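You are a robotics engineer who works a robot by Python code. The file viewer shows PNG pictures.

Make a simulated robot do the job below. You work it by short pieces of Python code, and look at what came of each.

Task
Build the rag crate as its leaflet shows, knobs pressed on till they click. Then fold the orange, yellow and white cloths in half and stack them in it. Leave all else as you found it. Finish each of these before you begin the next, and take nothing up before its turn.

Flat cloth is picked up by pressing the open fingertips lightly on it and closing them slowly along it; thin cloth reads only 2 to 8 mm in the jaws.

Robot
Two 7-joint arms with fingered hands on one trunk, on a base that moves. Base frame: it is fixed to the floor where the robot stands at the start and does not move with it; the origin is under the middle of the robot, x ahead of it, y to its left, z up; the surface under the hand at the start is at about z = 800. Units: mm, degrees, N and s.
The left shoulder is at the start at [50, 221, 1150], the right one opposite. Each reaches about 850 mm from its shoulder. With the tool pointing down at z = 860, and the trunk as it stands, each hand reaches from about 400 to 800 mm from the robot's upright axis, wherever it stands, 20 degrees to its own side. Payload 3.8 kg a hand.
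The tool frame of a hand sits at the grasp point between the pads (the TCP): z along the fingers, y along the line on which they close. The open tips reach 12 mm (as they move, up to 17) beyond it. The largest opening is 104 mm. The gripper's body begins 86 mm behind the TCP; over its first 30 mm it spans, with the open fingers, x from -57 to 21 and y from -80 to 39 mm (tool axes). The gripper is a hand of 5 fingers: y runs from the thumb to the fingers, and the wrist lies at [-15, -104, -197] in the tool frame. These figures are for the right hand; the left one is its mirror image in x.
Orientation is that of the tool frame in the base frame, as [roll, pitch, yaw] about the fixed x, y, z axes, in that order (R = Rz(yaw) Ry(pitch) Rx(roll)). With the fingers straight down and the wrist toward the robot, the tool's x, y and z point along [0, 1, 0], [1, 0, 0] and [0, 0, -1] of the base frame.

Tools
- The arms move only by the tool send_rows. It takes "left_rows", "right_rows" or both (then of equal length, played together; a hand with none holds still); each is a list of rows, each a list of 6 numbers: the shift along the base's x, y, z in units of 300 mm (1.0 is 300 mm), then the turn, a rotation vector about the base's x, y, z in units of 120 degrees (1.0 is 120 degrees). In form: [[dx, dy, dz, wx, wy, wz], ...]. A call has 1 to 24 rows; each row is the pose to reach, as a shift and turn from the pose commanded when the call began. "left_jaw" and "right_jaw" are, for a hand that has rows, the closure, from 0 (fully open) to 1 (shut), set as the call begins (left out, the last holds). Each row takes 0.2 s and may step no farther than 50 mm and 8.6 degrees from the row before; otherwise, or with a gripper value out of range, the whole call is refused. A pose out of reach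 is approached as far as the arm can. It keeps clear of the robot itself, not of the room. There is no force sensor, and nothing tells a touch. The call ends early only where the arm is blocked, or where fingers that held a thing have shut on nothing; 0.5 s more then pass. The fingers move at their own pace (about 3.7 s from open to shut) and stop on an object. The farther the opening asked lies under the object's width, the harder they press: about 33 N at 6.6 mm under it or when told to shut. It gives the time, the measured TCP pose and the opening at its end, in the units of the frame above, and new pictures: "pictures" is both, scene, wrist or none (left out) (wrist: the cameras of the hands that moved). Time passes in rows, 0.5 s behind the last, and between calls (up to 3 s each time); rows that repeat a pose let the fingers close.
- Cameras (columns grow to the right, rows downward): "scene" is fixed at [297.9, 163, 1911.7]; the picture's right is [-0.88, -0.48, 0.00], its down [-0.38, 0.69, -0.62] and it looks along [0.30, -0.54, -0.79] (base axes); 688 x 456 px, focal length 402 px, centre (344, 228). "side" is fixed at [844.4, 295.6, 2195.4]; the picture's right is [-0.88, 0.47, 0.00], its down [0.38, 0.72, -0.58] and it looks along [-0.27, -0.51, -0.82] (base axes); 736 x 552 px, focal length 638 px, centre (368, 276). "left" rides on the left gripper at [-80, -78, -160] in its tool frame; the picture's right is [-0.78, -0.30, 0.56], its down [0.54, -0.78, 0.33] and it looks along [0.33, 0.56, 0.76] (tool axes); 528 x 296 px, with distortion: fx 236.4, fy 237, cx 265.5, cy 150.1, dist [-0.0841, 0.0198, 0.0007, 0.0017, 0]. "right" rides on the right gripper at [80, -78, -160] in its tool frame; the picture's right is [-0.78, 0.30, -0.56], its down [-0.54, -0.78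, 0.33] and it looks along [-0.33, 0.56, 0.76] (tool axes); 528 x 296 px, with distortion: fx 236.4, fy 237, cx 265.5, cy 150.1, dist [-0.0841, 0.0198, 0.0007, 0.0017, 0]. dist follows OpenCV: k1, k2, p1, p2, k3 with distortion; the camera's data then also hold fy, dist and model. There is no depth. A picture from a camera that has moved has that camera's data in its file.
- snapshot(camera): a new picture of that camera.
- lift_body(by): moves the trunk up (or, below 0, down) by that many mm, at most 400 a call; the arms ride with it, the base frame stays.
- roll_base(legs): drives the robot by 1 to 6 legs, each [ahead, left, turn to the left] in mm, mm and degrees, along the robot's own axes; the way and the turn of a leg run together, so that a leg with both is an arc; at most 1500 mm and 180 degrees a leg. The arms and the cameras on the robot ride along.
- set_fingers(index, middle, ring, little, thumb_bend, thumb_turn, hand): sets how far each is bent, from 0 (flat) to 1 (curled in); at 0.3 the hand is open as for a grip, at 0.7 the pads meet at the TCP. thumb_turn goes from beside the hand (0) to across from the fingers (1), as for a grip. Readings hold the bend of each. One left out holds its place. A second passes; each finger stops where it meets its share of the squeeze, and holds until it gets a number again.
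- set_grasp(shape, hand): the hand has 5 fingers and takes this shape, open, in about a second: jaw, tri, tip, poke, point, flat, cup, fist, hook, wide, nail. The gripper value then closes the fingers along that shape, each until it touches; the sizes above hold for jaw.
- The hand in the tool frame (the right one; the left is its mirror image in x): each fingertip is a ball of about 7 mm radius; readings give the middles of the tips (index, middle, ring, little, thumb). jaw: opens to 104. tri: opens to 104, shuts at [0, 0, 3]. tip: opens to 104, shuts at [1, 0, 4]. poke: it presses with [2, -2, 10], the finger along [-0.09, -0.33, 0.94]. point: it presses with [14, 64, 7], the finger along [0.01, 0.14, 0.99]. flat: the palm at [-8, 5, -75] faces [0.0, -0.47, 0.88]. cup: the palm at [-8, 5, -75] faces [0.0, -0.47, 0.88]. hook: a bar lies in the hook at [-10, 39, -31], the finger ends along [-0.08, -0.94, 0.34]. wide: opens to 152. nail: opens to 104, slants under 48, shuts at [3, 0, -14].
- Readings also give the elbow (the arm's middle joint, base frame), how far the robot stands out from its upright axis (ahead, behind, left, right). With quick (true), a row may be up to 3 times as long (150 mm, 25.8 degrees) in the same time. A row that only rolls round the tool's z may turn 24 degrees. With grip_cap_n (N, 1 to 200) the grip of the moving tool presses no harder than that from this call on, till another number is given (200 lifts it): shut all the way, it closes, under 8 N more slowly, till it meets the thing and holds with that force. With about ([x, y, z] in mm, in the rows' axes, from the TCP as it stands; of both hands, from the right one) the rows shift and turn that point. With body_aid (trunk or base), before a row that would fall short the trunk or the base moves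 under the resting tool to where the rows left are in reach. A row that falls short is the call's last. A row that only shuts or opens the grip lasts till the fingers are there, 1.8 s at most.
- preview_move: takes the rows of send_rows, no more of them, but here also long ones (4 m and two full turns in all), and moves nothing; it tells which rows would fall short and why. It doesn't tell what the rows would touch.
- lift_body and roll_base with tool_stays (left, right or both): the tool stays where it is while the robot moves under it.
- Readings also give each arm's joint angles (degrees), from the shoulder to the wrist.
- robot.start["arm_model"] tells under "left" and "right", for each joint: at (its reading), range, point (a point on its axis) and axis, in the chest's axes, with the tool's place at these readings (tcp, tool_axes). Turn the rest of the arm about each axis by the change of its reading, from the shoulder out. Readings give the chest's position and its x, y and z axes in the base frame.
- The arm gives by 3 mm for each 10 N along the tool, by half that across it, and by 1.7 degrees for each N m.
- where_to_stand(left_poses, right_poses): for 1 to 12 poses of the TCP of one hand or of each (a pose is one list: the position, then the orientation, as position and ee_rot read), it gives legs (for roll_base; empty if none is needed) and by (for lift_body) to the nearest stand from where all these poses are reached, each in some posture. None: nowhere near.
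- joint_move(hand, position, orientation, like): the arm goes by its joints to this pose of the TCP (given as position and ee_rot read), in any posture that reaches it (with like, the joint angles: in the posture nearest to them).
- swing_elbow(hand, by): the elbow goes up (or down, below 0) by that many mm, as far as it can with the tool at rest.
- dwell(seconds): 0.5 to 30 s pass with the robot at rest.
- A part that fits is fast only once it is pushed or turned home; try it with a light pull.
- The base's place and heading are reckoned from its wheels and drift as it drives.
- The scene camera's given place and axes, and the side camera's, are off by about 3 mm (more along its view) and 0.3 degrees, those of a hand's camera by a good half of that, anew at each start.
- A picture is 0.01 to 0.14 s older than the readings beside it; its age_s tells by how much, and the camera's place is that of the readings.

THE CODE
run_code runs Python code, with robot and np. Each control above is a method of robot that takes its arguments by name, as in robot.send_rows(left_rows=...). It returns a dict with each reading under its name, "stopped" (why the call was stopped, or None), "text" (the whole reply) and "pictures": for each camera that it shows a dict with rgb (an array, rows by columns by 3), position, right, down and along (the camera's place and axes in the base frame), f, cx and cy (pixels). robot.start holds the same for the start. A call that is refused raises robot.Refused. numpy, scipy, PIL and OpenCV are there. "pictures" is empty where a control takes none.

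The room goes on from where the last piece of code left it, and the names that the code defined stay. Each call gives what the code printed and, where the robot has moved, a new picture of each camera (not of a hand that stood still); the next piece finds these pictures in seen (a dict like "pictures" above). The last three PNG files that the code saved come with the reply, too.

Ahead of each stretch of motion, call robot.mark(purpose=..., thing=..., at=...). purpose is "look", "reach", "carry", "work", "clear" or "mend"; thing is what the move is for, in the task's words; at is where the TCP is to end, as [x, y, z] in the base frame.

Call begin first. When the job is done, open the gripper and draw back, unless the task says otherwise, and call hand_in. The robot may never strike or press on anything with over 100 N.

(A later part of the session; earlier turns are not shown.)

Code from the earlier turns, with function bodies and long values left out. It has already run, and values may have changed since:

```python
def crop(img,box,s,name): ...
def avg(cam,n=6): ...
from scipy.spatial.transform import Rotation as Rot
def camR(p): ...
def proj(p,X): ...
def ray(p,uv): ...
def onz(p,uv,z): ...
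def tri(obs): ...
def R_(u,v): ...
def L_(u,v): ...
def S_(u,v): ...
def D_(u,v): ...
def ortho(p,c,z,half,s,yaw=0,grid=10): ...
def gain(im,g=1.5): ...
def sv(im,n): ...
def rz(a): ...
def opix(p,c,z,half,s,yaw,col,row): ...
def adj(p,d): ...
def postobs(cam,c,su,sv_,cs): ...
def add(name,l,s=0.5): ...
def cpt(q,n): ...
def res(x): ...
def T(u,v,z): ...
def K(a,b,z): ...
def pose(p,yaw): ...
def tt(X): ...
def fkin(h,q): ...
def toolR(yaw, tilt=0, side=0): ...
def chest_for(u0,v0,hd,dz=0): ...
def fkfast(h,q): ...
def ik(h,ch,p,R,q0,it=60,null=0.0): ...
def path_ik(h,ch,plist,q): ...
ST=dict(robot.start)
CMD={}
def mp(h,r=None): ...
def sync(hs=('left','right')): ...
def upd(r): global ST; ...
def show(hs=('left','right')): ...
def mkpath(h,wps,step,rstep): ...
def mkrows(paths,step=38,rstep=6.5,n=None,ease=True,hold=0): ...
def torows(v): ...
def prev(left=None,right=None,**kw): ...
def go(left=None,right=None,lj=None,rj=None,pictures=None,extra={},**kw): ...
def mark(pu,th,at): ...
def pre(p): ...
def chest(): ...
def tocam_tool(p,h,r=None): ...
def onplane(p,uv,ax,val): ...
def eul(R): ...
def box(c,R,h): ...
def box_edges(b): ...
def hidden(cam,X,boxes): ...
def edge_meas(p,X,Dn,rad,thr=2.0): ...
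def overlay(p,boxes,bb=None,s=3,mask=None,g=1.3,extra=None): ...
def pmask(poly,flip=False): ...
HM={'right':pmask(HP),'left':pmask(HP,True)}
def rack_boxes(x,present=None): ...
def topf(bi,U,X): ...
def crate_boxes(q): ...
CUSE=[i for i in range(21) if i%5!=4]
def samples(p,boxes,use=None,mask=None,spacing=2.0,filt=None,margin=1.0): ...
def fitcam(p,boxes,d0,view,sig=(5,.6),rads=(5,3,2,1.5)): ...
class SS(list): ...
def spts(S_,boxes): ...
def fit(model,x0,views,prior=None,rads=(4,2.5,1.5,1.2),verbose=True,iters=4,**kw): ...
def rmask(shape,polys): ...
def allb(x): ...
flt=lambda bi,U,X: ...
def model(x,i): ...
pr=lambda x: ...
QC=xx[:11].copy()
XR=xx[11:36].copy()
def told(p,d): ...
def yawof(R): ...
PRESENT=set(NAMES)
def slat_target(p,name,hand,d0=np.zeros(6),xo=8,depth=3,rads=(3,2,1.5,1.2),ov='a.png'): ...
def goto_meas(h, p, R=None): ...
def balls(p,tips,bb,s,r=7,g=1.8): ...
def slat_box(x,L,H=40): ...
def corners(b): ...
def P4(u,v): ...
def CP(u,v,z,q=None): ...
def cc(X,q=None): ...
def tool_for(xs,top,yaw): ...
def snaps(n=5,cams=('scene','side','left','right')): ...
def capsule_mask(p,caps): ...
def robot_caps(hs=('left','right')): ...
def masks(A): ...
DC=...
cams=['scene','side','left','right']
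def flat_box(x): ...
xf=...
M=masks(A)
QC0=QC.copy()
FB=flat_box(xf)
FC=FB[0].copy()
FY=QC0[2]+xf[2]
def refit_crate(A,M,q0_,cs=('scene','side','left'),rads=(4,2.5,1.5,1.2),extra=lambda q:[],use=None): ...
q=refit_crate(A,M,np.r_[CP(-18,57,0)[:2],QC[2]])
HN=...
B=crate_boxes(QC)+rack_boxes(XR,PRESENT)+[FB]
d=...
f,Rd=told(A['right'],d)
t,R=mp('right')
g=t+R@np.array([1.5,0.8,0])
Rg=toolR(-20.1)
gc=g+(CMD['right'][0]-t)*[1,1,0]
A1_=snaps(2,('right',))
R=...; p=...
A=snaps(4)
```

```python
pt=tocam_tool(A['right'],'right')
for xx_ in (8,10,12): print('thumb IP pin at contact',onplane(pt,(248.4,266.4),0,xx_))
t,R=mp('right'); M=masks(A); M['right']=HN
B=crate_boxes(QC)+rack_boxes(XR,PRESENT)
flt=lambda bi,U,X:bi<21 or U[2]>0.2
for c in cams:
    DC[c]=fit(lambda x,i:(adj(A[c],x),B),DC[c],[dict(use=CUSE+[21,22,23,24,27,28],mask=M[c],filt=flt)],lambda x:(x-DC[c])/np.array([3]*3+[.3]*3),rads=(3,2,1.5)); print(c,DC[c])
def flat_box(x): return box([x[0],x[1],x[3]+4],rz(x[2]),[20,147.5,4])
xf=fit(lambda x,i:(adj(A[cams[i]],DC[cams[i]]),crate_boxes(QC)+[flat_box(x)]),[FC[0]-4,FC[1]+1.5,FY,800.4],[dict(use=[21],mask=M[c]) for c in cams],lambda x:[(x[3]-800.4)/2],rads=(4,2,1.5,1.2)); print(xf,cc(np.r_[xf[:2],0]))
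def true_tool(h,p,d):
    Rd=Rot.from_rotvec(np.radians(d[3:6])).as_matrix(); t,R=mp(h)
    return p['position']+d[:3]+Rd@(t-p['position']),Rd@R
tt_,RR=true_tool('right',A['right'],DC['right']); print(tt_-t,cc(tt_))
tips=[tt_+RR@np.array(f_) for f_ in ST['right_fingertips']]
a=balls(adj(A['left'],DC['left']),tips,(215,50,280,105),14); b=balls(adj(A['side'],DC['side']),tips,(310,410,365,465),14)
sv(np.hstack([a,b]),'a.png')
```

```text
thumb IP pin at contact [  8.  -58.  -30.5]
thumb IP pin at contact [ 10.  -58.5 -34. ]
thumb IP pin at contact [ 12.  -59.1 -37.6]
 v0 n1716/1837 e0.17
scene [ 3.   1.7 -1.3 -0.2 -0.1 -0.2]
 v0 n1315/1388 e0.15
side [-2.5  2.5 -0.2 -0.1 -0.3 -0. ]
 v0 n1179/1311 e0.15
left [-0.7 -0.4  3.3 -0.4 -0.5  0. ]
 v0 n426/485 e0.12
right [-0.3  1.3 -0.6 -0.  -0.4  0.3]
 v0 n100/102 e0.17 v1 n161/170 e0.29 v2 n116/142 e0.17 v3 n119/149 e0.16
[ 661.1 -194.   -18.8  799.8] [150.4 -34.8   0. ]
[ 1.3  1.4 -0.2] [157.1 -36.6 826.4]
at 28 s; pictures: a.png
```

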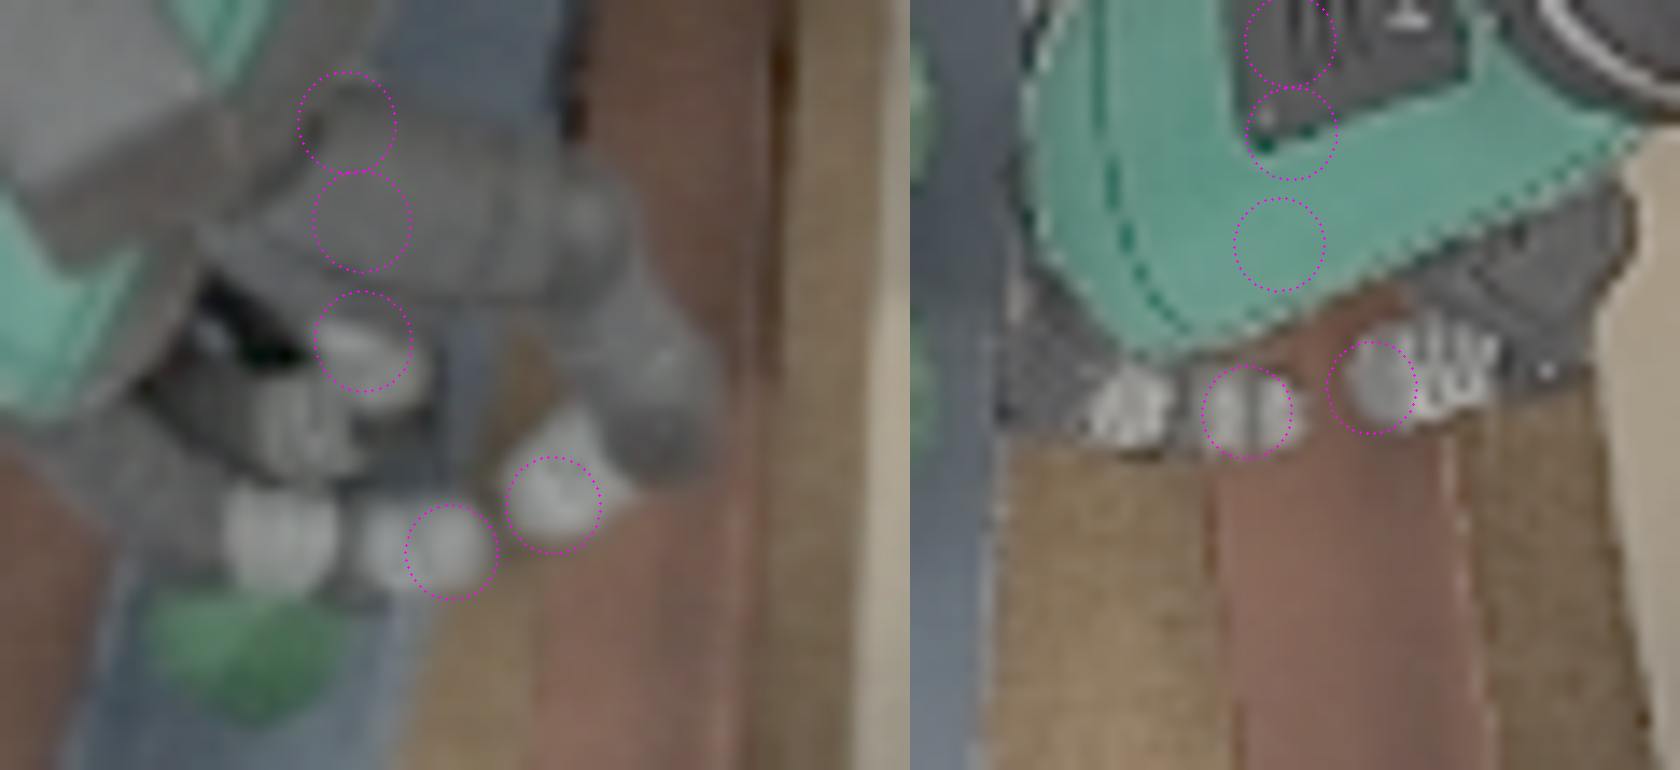

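```python
Sc=dict(right_position=[667.2,-199.,797.4],right_ee_rot=[180.0,-0.2,69.8])
pc=tocam_tool(A1_['right'],'right',Sc); print(pc['position'])
def fb(x): return box([x[0],x[1],x[2]],Rot.from_euler('xyz',x[3:6],degrees=True).as_matrix(),[147.5,20,4])
for y0 in (-3,-5,-7):
    x=fit(lambda x,i:(pc,[fb(x)]),[2,y0,-6.8,0,0,-1],[dict(mask=HN)],lambda x:[(x[2]+6.8)/1,x[3]/3,x[4]/0.3],rads=(4,2,1.5,1.2)); print(x,fit.sd)
im=overlay(pc,[fb(x)],(30,50,380,296),4,HN,g=1.6); sv(im,'a.png')
sv(balls(pc,[[2.4,18.6,-13.2],[1.2,-29.4,-15.0]],(230,140,320,290),9),'b.png')
```

```text
[  80.3  -77.1 -160.2]
 v0 n67/124 e0.07
[ 0.3 -3.7 -6.8  1.4 -0.  -0.4] [0.5 0.3 0.9 1.1 0.3 0.1]
 v0 n109/127 e0.16
[ 0.6 -6.2 -6.3  0.9 -0.1 -0.4] [0.5 0.4 0.8 0.7 0.3 0.1]
 v0 n109/127 e0.08
[ 0.6 -6.2 -6.3  0.9 -0.1 -0.4] [0.5 0.4 0.8 0.7 0.3 0.1]
at 28 s; pictures: a.png, b.png
```

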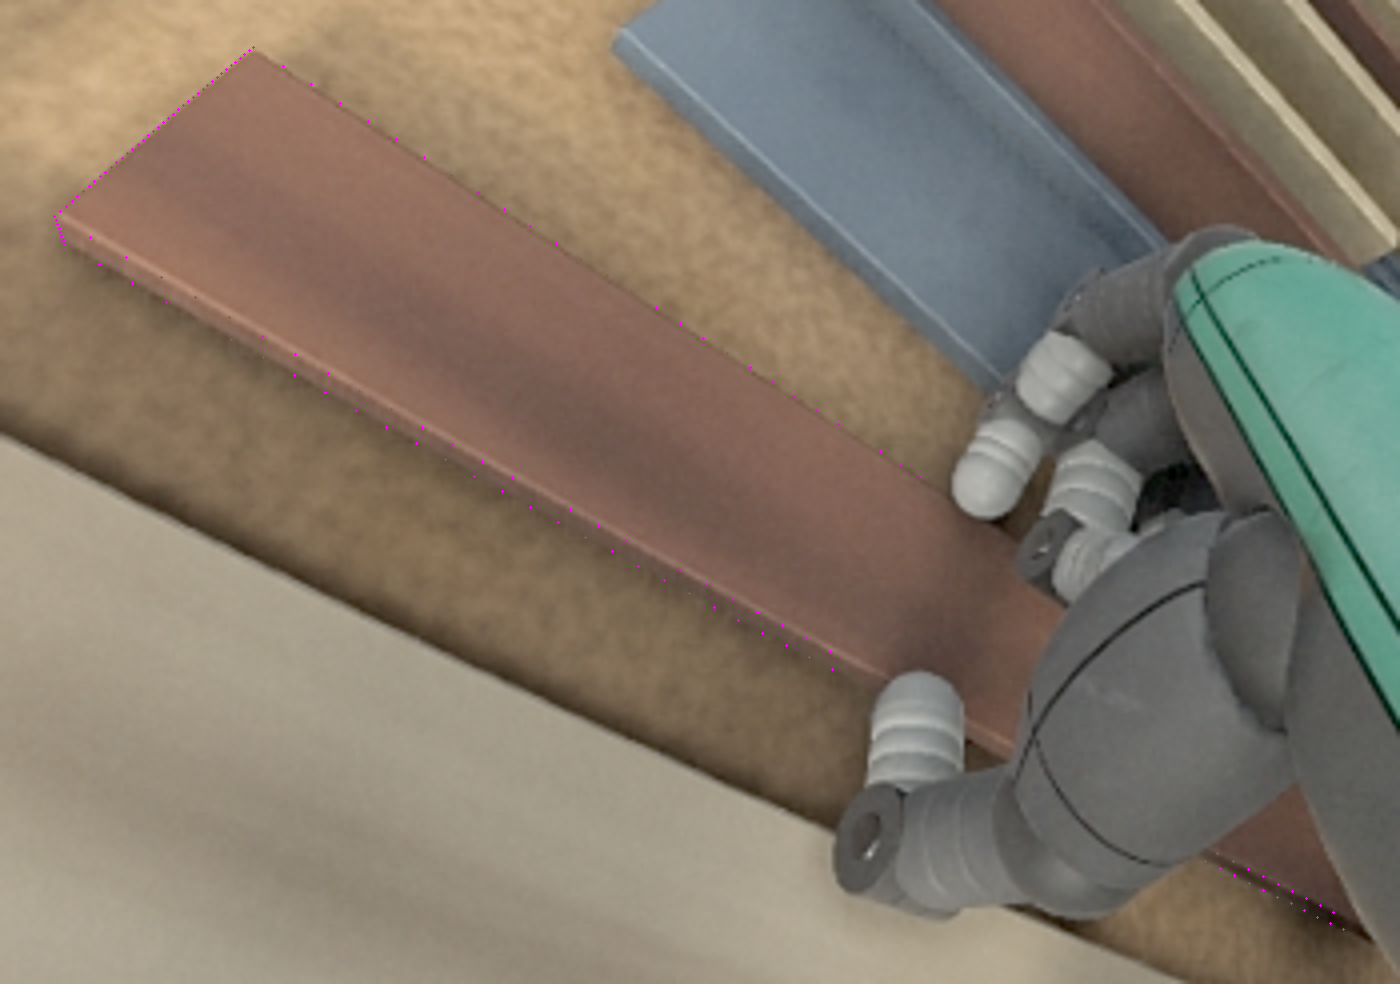

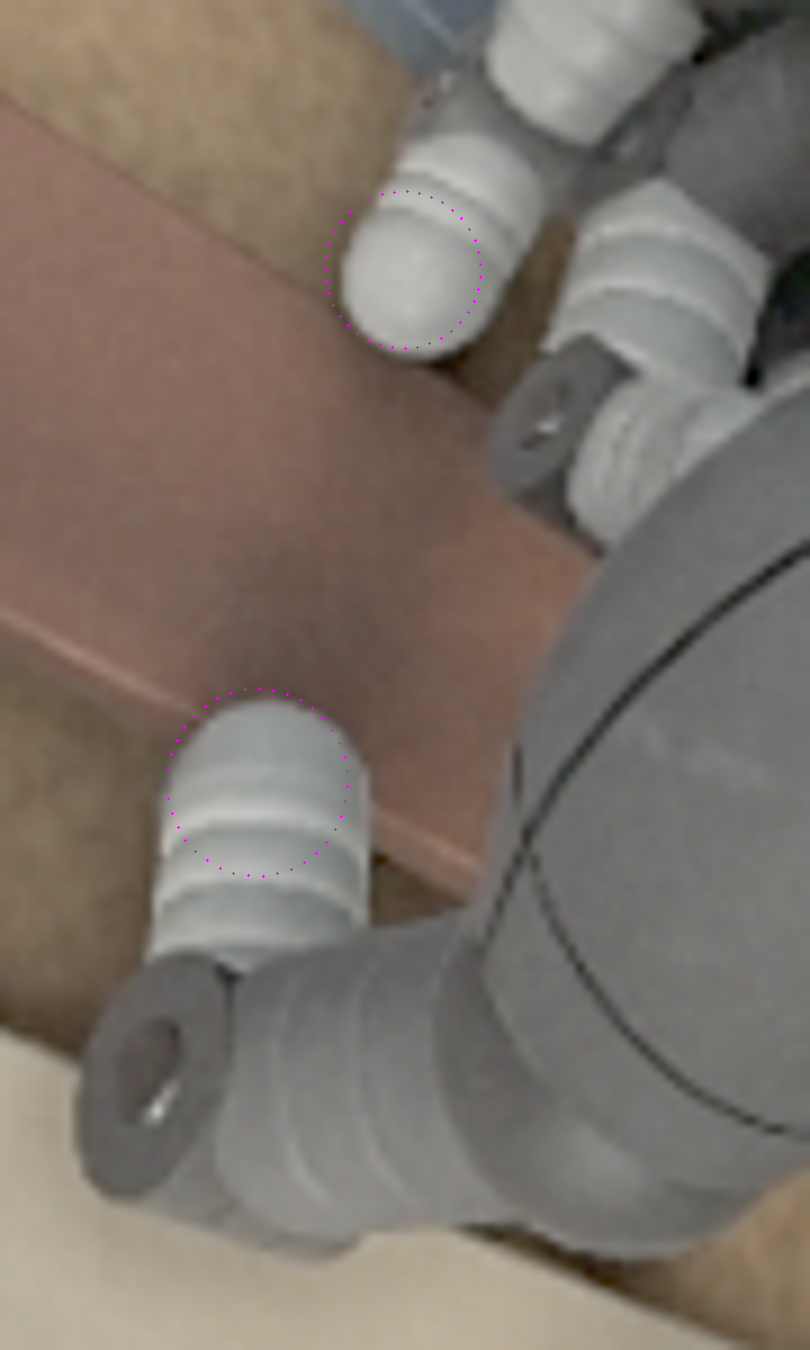

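```python
FB=flat_box(xf); f,Rd=told(A['right'],DC['right']); g=f(FB[0]); yw=yawof(Rd@FB[1]); Rg=toolR(yw); g=g+Rg@[0,1.0,0]; print(g,yw)
mark('mend','fallen dark long slat',[g[0],g[1],812])
r=go(right=[(np.r_[g[:2],850],Rg)],step=12)
r=upd(robot.set_grasp(shape='tri',hand='right')); print(ST['right_fingertips'],ST['right_gripper_width'])
r=go(right=[(np.r_[g[:2],832],Rg)],rj=1-46/104,n=6,hold=2); show(('right',)); print(ST['right_fingertips'],ST['right_bend'])
A=snaps(4)
pt=tocam_tool(A['right'],'right')
x=fit(lambda x,i:(pt,[fb(x)]),[0,-1,28,0,0,0],[dict(mask=HN)],lambda x:[(x[2]-28)/1,x[3]/1,x[4]/0.3],rads=(4,2,1.5,1.2)); print(x,fit.sd)
sv(np.hstack([balls(pt,ST['right_fingertips'],(200,110,360,290),5),overlay(A['left'],[],(190,20,310,155),20/3,g=1.7)]),'a.png')
```

```text
[ 660.6 -195.7  804.1] -19.12746488863676
[[8.0, 55.5, 4.0], [-8.7, 56.1, 4.5], [-25.9, -6.6, -57.7], [-36.8, -7.0, -63.6], [0.7, -58.1, 1.8]] 96.6
right pos [ 660.6 -195.2  832.3] tab [688.3  28.1 832.3] rot [-179.8, -0.1, 70.8] w 45.6 q [78.9, 23.9, -88.4, 98.5, 35.0, -85.2, 89.5] elb [ 535.9 -310.9 1059. ] cmd-meas [-0.  -0.5 -0.3]
t 31.9 base [134.3, -115.0, -7.2] chest [145.8, -118.2, 1154.8] [0.9823, -0.1267, -0.1382] [-227.0, 229.0]
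[[8.9, 30.3, 4.3], [-8.3, 30.9, 4.3], [-24.6, -7.3, -54.8], [-35.7, -7.2, -61.0], [-0.6, -30.5, 2.4]] [0.52, 0.52, 0.95, 0.96, 0.53, 1.0]
 v0 n115/147 e0.07
[-0.9 -0.8 28.2 -0.2 -0.  -0.1] [0.3 0.2 0.4 0.7 0.3 0.1]
at 32 s; pictures: scene, right, side, a.png
```

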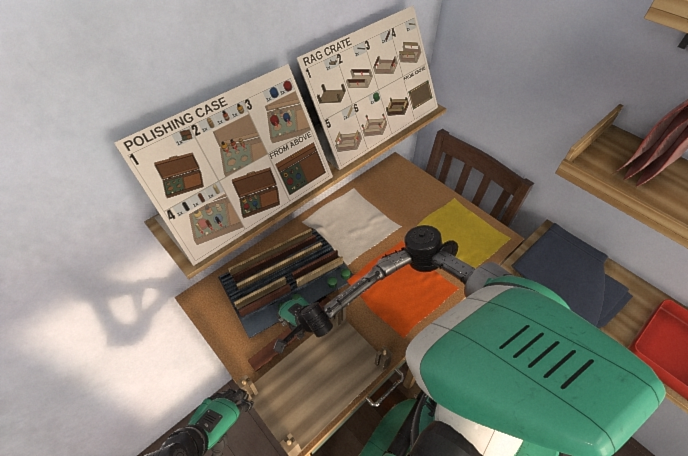

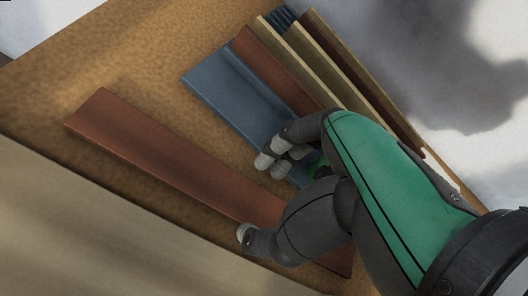

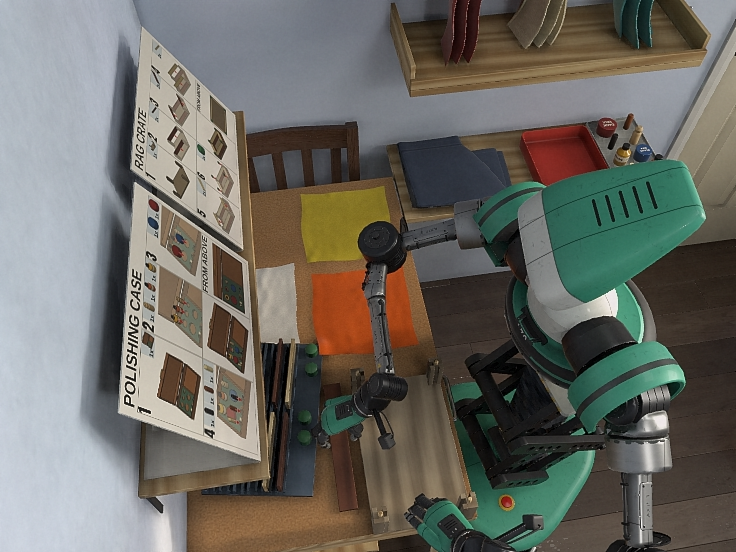

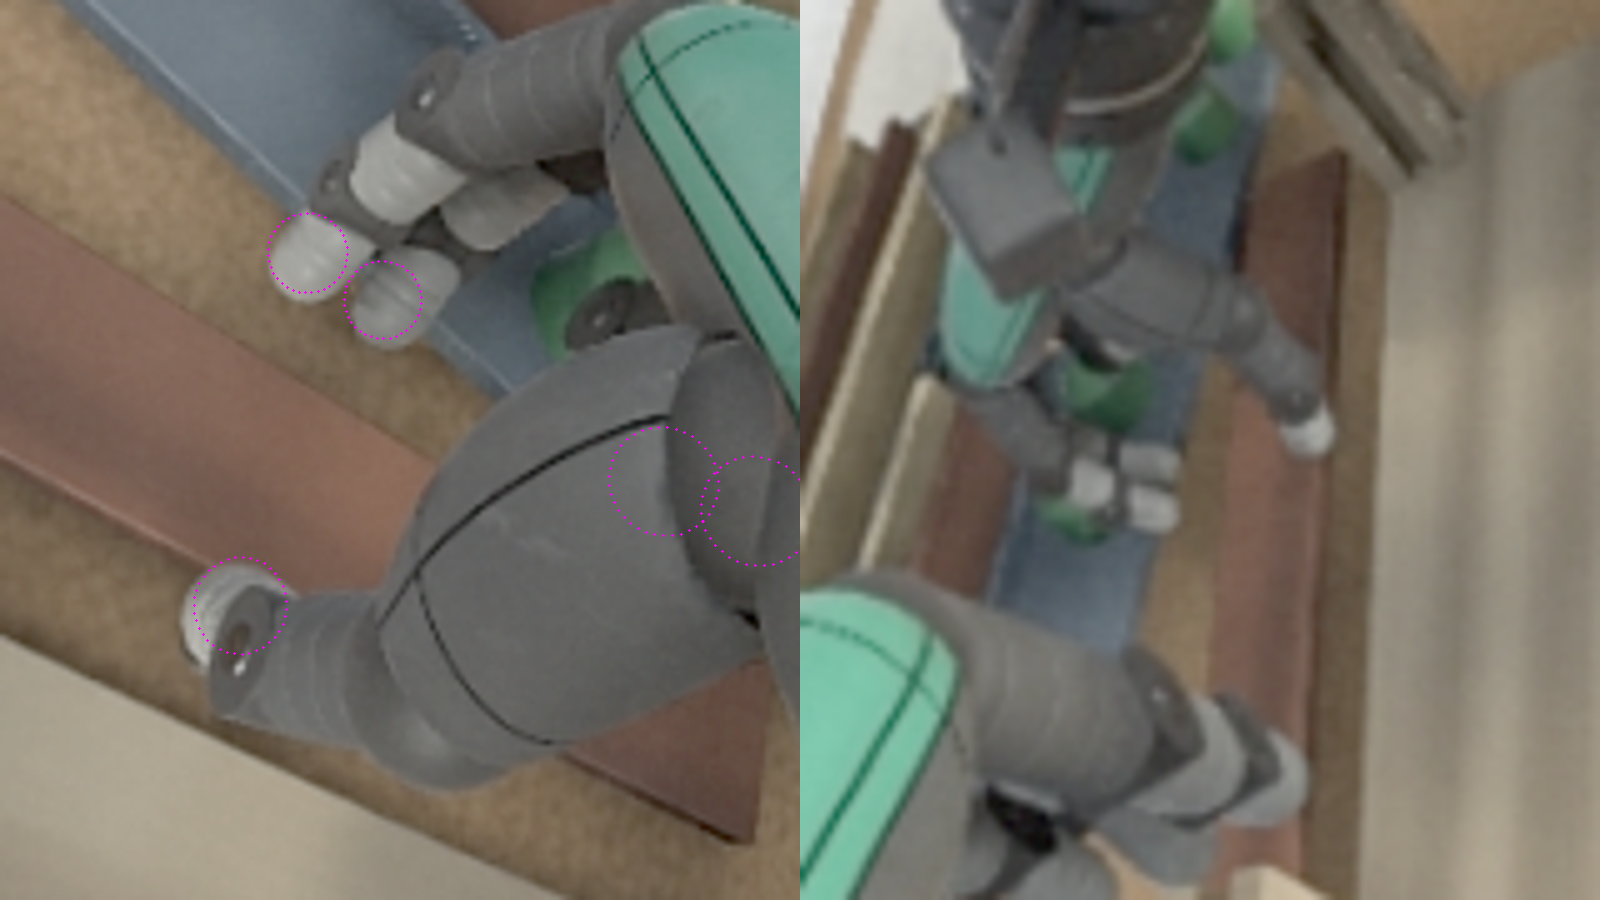

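```python
t,R=mp('right'); g=t+R@np.array([-0.7,0.4,0]); Rg=toolR(-19.2,2.0); g[2]=805.5
gc=g+(CMD['right'][0]-t)*[1,1,0]
r=go(right=[(gc+[0,0,10],Rg),(gc,Rg)],step=7); show(('right',)); print(ST['right_fingertips'])
t,R=mp('right'); print('tips z',[(t+R@np.array(f_))[2].round(1) for f_ in ST['right_fingertips']])
A=snaps(3,('left','right')); pt=tocam_tool(A['right'],'right')
x=fit(lambda x,i:(pt,[fb(x)]),[0,-1,t[2]-804,2,0,0],[dict(mask=HN)],lambda x:[(x[2]-(t[2]-804))/3,(x[3]-2)/3,x[4]/0.3],rads=(4,2,1.5,1.2)); print(x,fit.sd)
sv(np.hstack([balls(pt,ST['right_fingertips'],(200,110,360,290),5),overlay(A['left'],[],(190,20,310,155),20/3,g=1.7)]),'a.png')
```

```text
right pos [ 660.5 -195.8  810. ] tab [688.4  27.5 810. ] rot [178.1, -0.1, 70.9] w 46.0 q [76.7, 23.6, -90.3, 97.7, 30.4, -83.4, 91.5] elb [ 531.4 -310.2 1048. ] cmd-meas [ 0.2 -0.7 -4.5]
t 33.5 base [134.3, -115.0, -7.2] chest [145.1, -118.2, 1154.8] [0.9824, -0.1268, -0.1374] [-227.0, 229.0]
[[8.9, 30.3, 4.3], [-9.3, 29.8, 4.0], [-24.6, -7.3, -54.8], [-37.1, -8.3, -60.4], [-1.5, -30.8, 2.8]]
tips z [np.float64(806.7), np.float64(807.0), np.float64(864.5), np.float64(870.0), np.float64(806.2)]
 v0 n112/131 e0.08
[-0.4 -1.   6.3  2.4 -0.  -0.1] [0.5 0.4 0.8 0.7 0.3 0.1]
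at 33 s; pictures: scene, right, side, a.png
```

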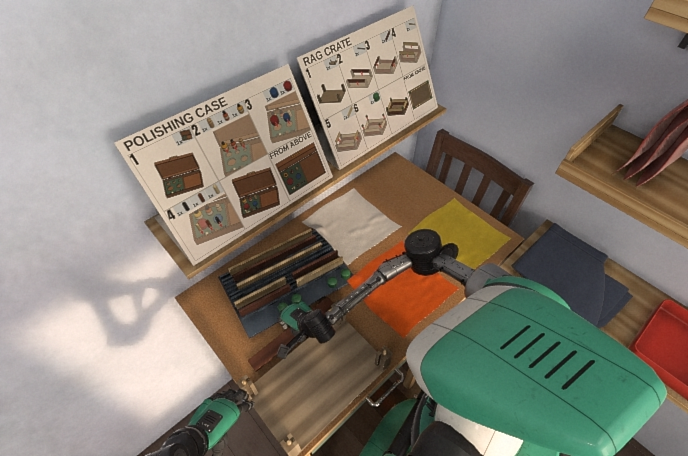

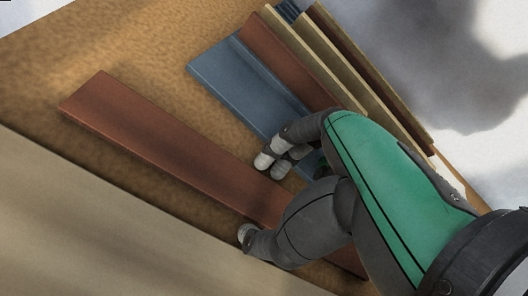

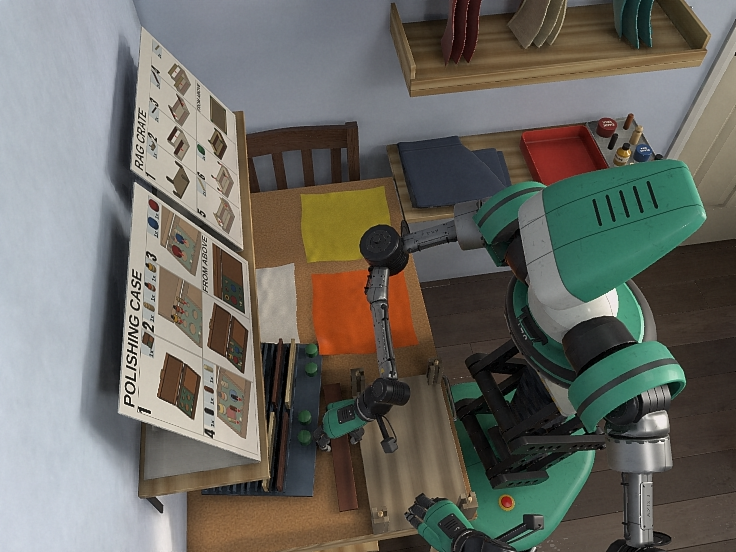

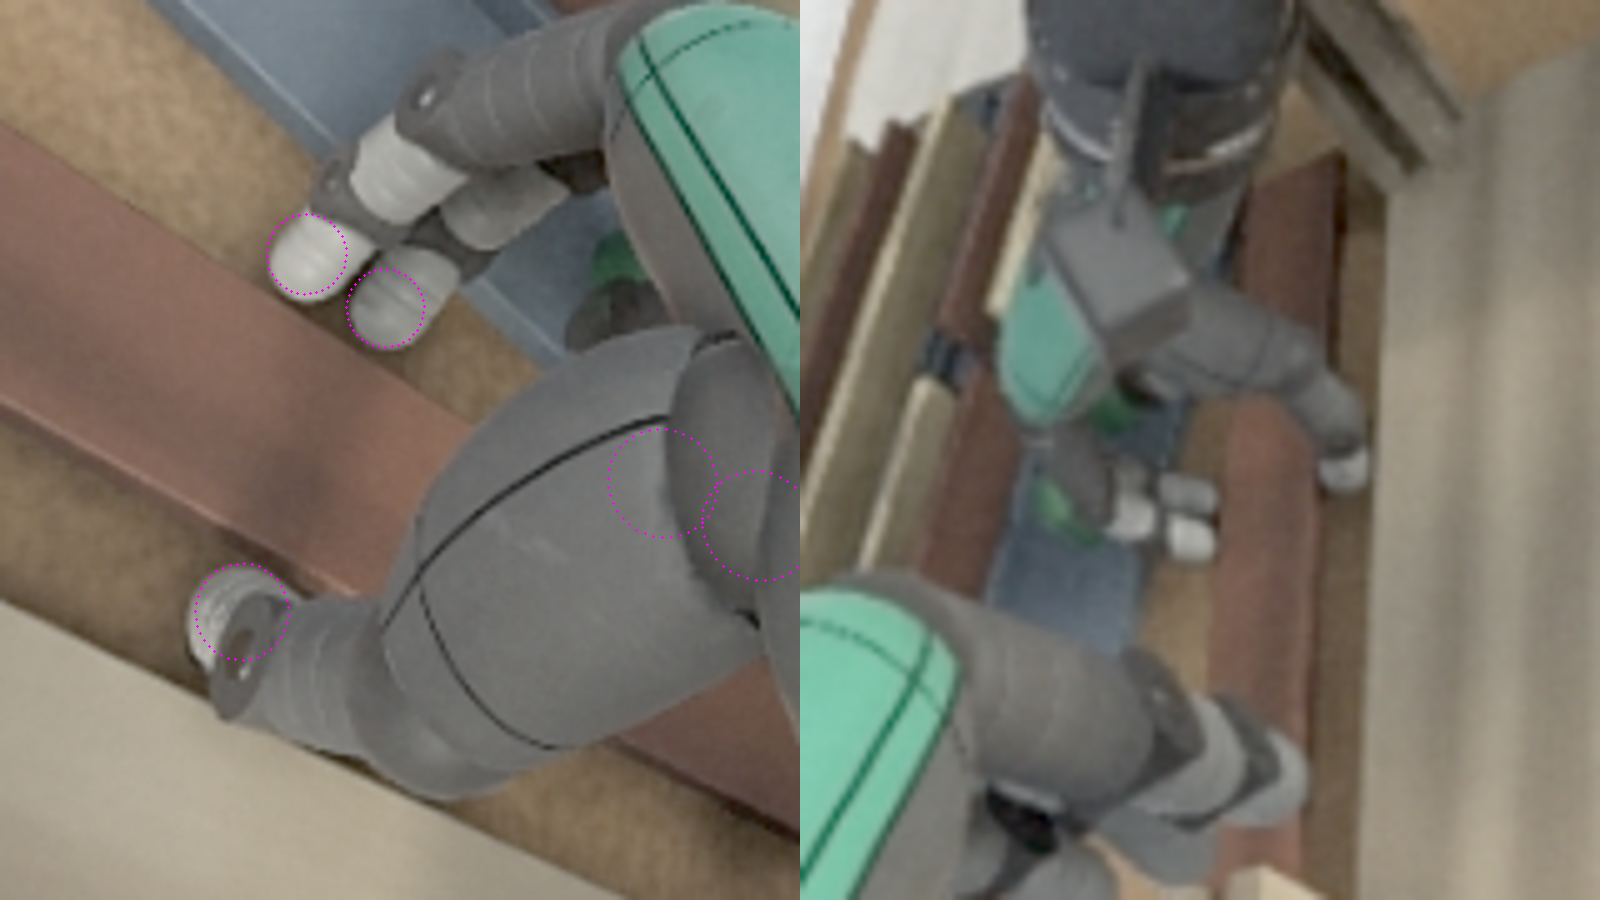

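```python
p,R=CMD['right']
r=go(right=[(p,R)],rj=1.0,n=1,hold=3,extra=dict(grip_cap_n=16)); show(('right',)); print(ST['right_fingertips'])
if ST['right_gripper_width']>30:
    r=go(right=[(p+[0,0,26],R)],step=7,ease=False); show(('right',)); print(ST['right_fingertips'])
A=snaps(3,('left','right')); pt=tocam_tool(A['right'],'right')
x=fit(lambda x,i:(pt,[fb(x)]),x,[dict(mask=HN)],lambda x:[(x[2]-6.3)/3,(x[3]-2)/3,x[4]/2],rads=(4,2,1.5,1.2)); print(x,fit.sd)
sv(overlay(pt,[fb(x)],(30,40,400,296),4,HN,g=1.6),'a.png')
sv(overlay(A['left'],[],(170,0,330,180),6,g=1.7),'b.png')
```

```text
right pos [ 660.3 -195.6  809.9] tab [688.1  27.6 809.9] rot [178.1, -0.3, 70.9] w 33.4 q [76.6, 23.7, -90.3, 97.8, 30.3, -83.3, 91.6] elb [ 531.4 -310.2 1048. ] cmd-meas [ 0.4 -0.9 -4.4]
t 35.2 base [134.3, -115.0, -7.2] chest [144.9, -118.1, 1154.7] [0.9824, -0.1268, -0.1373] [-227.0, 229.0]
[[9.7, 19.0, 3.9], [-9.5, 19.8, 3.1], [-25.6, -6.7, -58.9], [-36.2, -6.9, -64.6], [-1.2, -30.1, 3.7]]
STOPPED: stopped in row 4 (right hand): the held thing left the tool; the commanded pose is now the measured one
time: 36.4
left_position: [590.9, 111.4, 990.4]
left_ee_rot: [-180.0, -0.1, 5.7]
left_gripper_width: 103.6
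left_shape: jaw
left_bend: [0.3, 0.3, 0.3, 0.3, 0.3, 0.97]
left_fingertips: [[-5.9, 58.3, 2.7], [11.7, 59.0, 4.2], [27.9, 60.2, -0.3], [43.2, 57.3, -19.3], [0.1, -59.3, 2.3]]
left_joint angles: [32.2, 56.5, -0.5, 110.7, 97.1, -99.5, -44.3]
left_elbow: [336.9, 325.0, 1015.0]
right_position: [660.3, -196.1, 831.5]
right_ee_rot: [178.0, -0.1, 70.9]
right_gripper_width: 16.4
right_shape: tri
right_bend: [0.67, 0.65, 0.95, 0.97, 0.61, 1.0]
right_fingertips: [[8.1, 11.0, 4.7], [-8.9, 14.2, 3.4]
right pos [ 660.3 -196.1  831.5] tab [688.3  27.2 831.5] rot [178.0, -0.1, 70.9] w 16.4 q [78.9, 24.2, -89.6, 99.7, 32.5, -85.2, 91.1] elb [ 534.9 -312.2 1059. ] cmd-meas [0. 0. 0.]
t 36.4 base [134.3, -115.0, -7.2] chest [145.7, -118.2, 1154.9] [0.9823, -0.1268, -0.138] [-228.0, 229.0]
[[8.1, 11.0, 4.7], [-8.9, 14.2, 3.4], [-26.2, -7.3, -56.0], [-36.3, -8.2, -63.3], [-0.3, -19.5, 3.7]]
 v0 n6/131 e0.75
[-0.3 -1.3  6.   1.9  0.  -0. ] [2.  1.4 2.5 2.6 1.6 0.7]
at 37 s; pictures: scene, right, side, a.png, b.png
```

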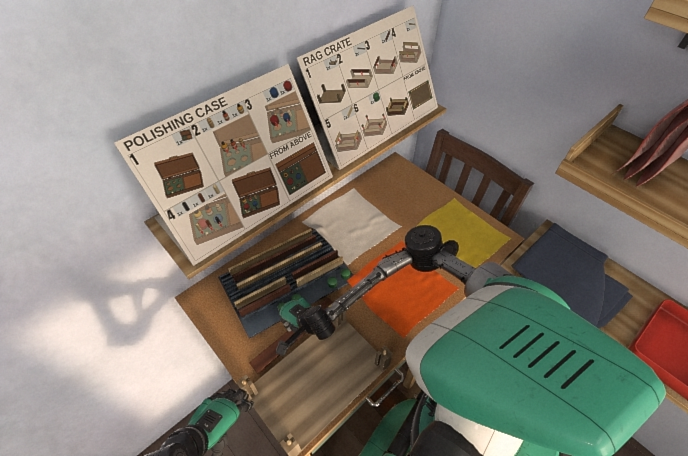

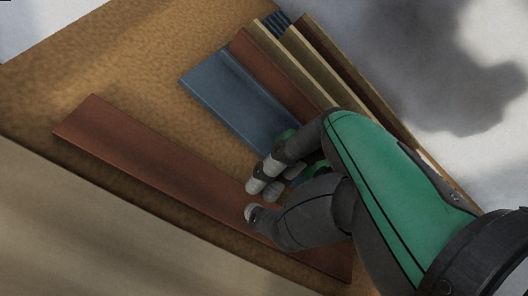

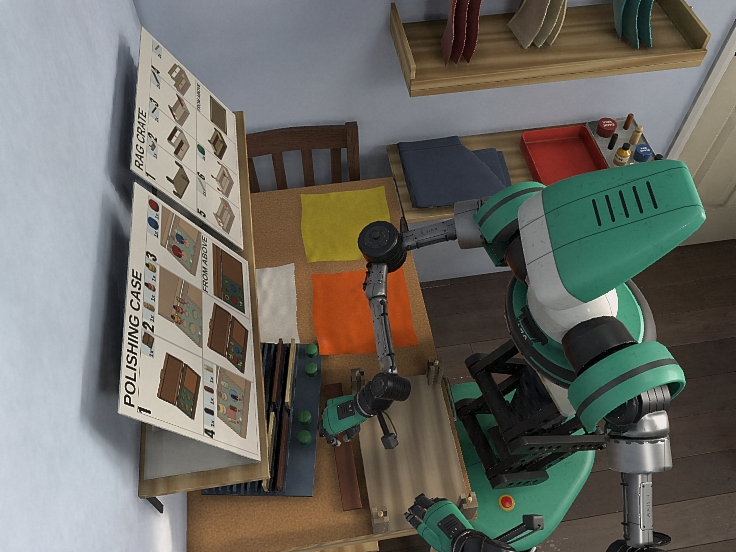

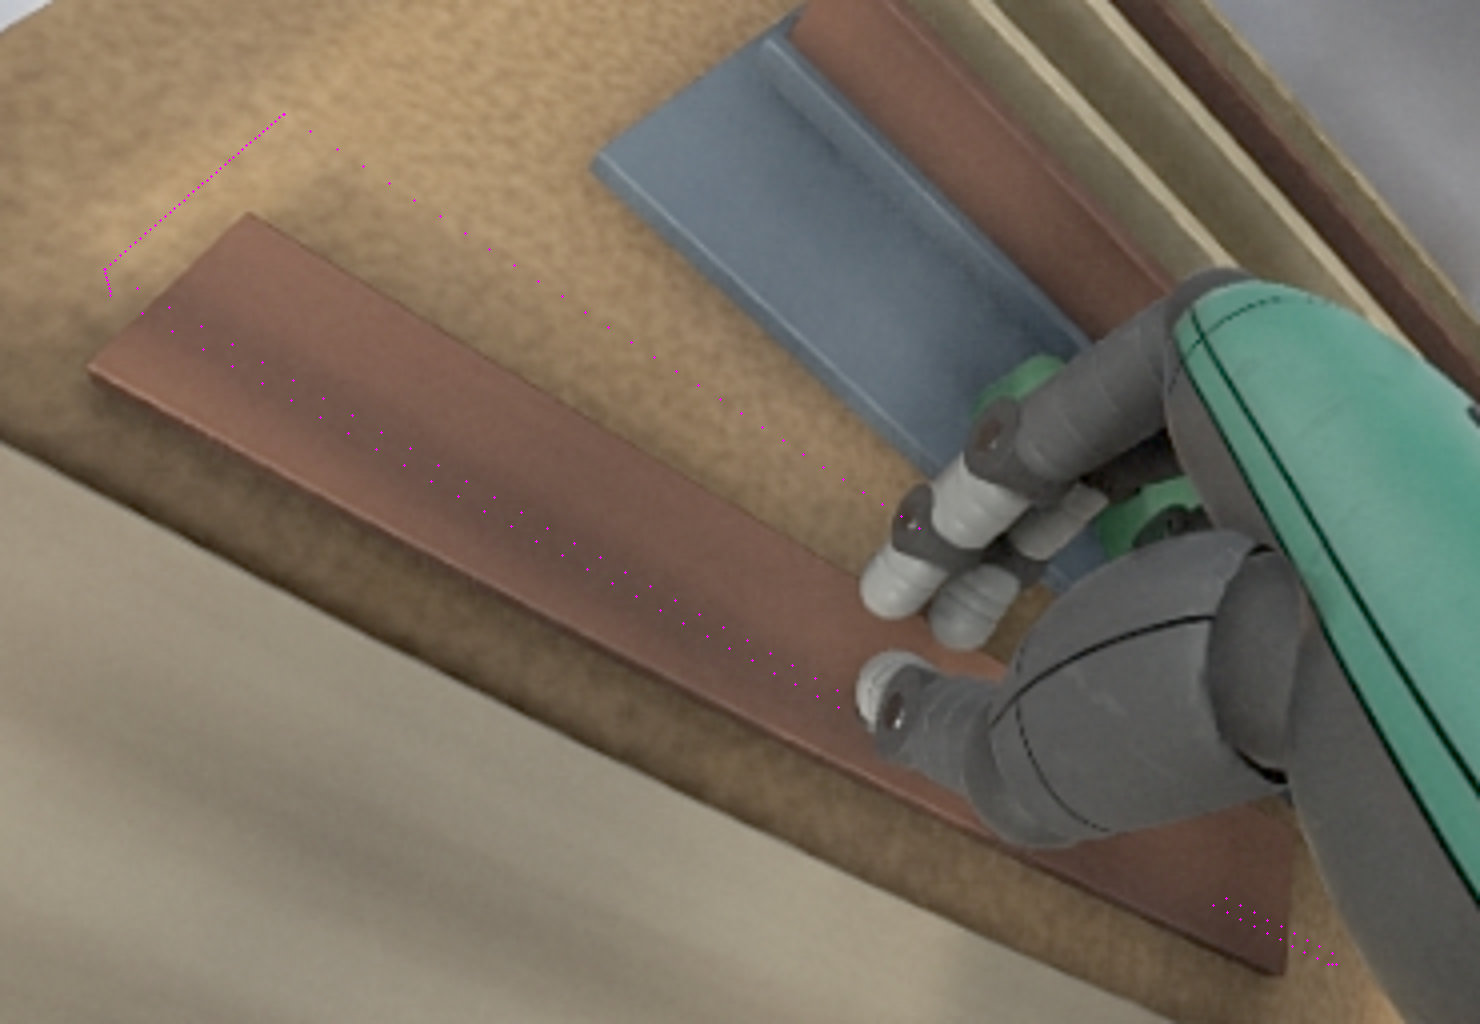

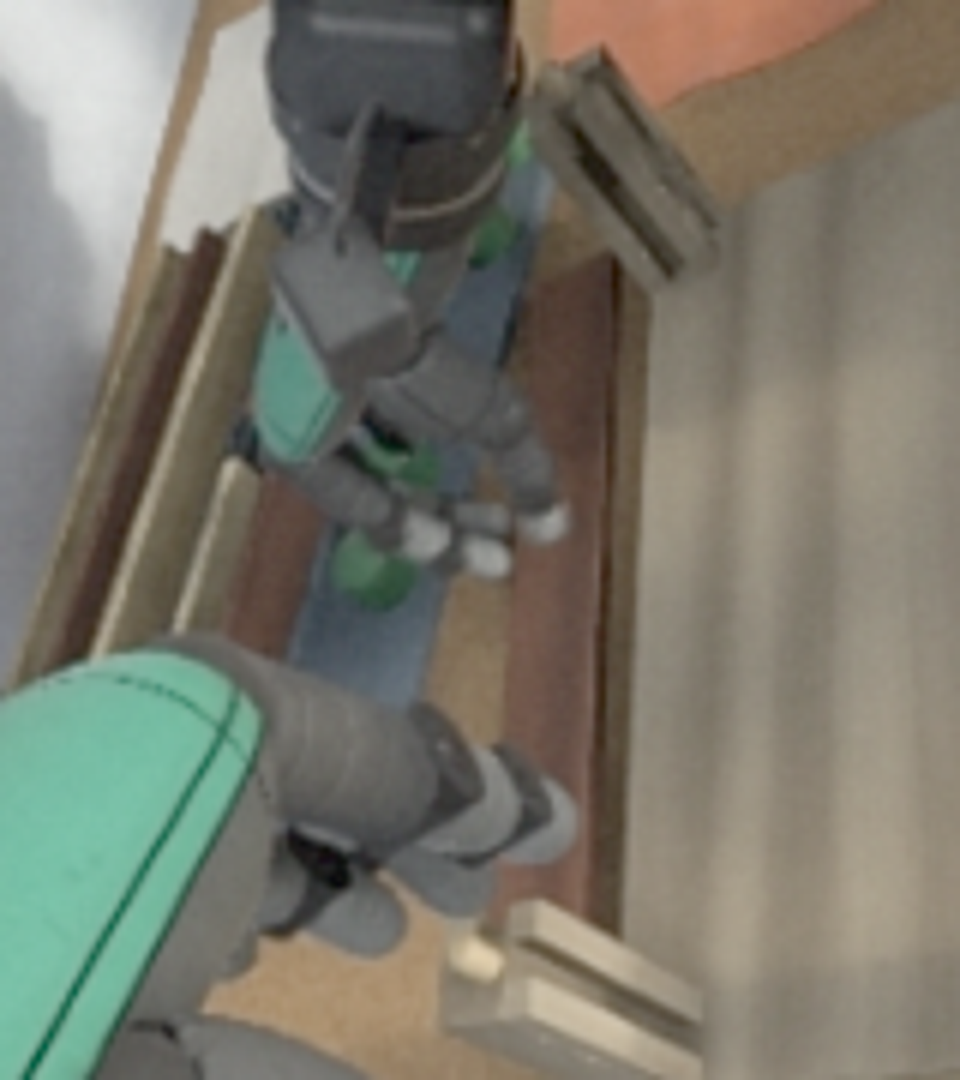

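```python
for y0 in (-5,-8,-11):
    x=fit(lambda x,i:(pt,[fb(x)]),[0,y0,27.6,2.2,0,0],[dict(mask=HM['right'])],lambda x:[(x[2]-27.6)/1,(x[3]-2.2)/0.5,x[4]/0.3],rads=(4,2,1.5,1.2)); print(x,fit.sd)
t,R=mp('right'); W_=t+R@x[:3]
tc,Rc=mp('right',dict(right_position=[660.3,-195.6,809.9],right_ee_rot=[178.1,-0.3,70.9])); print('slat in tool at closing',Rc.T@(W_-tc))
A=snaps(8)
sv(overlay(A['right'],[],(40,80,130,160),14,g=1.6),'a.png')
sv(overlay(A['right'],[],(230,140,370,296),8,g=2.0),'b.png')
sv(overlay(A['left'],[],(215,50,285,110),16,g=1.7),'c.png')
```

```text
v0 n113/169 e0.32
[-0.  -6.3 27.3  2.1 -0.  -0.2] [0.4 0.2 0.4 0.5 0.3 0.1]
 v0 n149/174 e0.07
[ 0.1 -7.7 27.4  2.1 -0.1 -0.8] [0.3 0.1 0.4 0.4 0.2 0.1]
 v0 n149/174 e0.07
[ 0.1 -7.7 27.4  2.1 -0.1 -0.8] [0.3 0.1 0.4 0.4 0.2 0.1]
slat in tool at closing [-0.4 -6.8  5.8]
at 37 s; pictures: a.png, b.png, c.png
```

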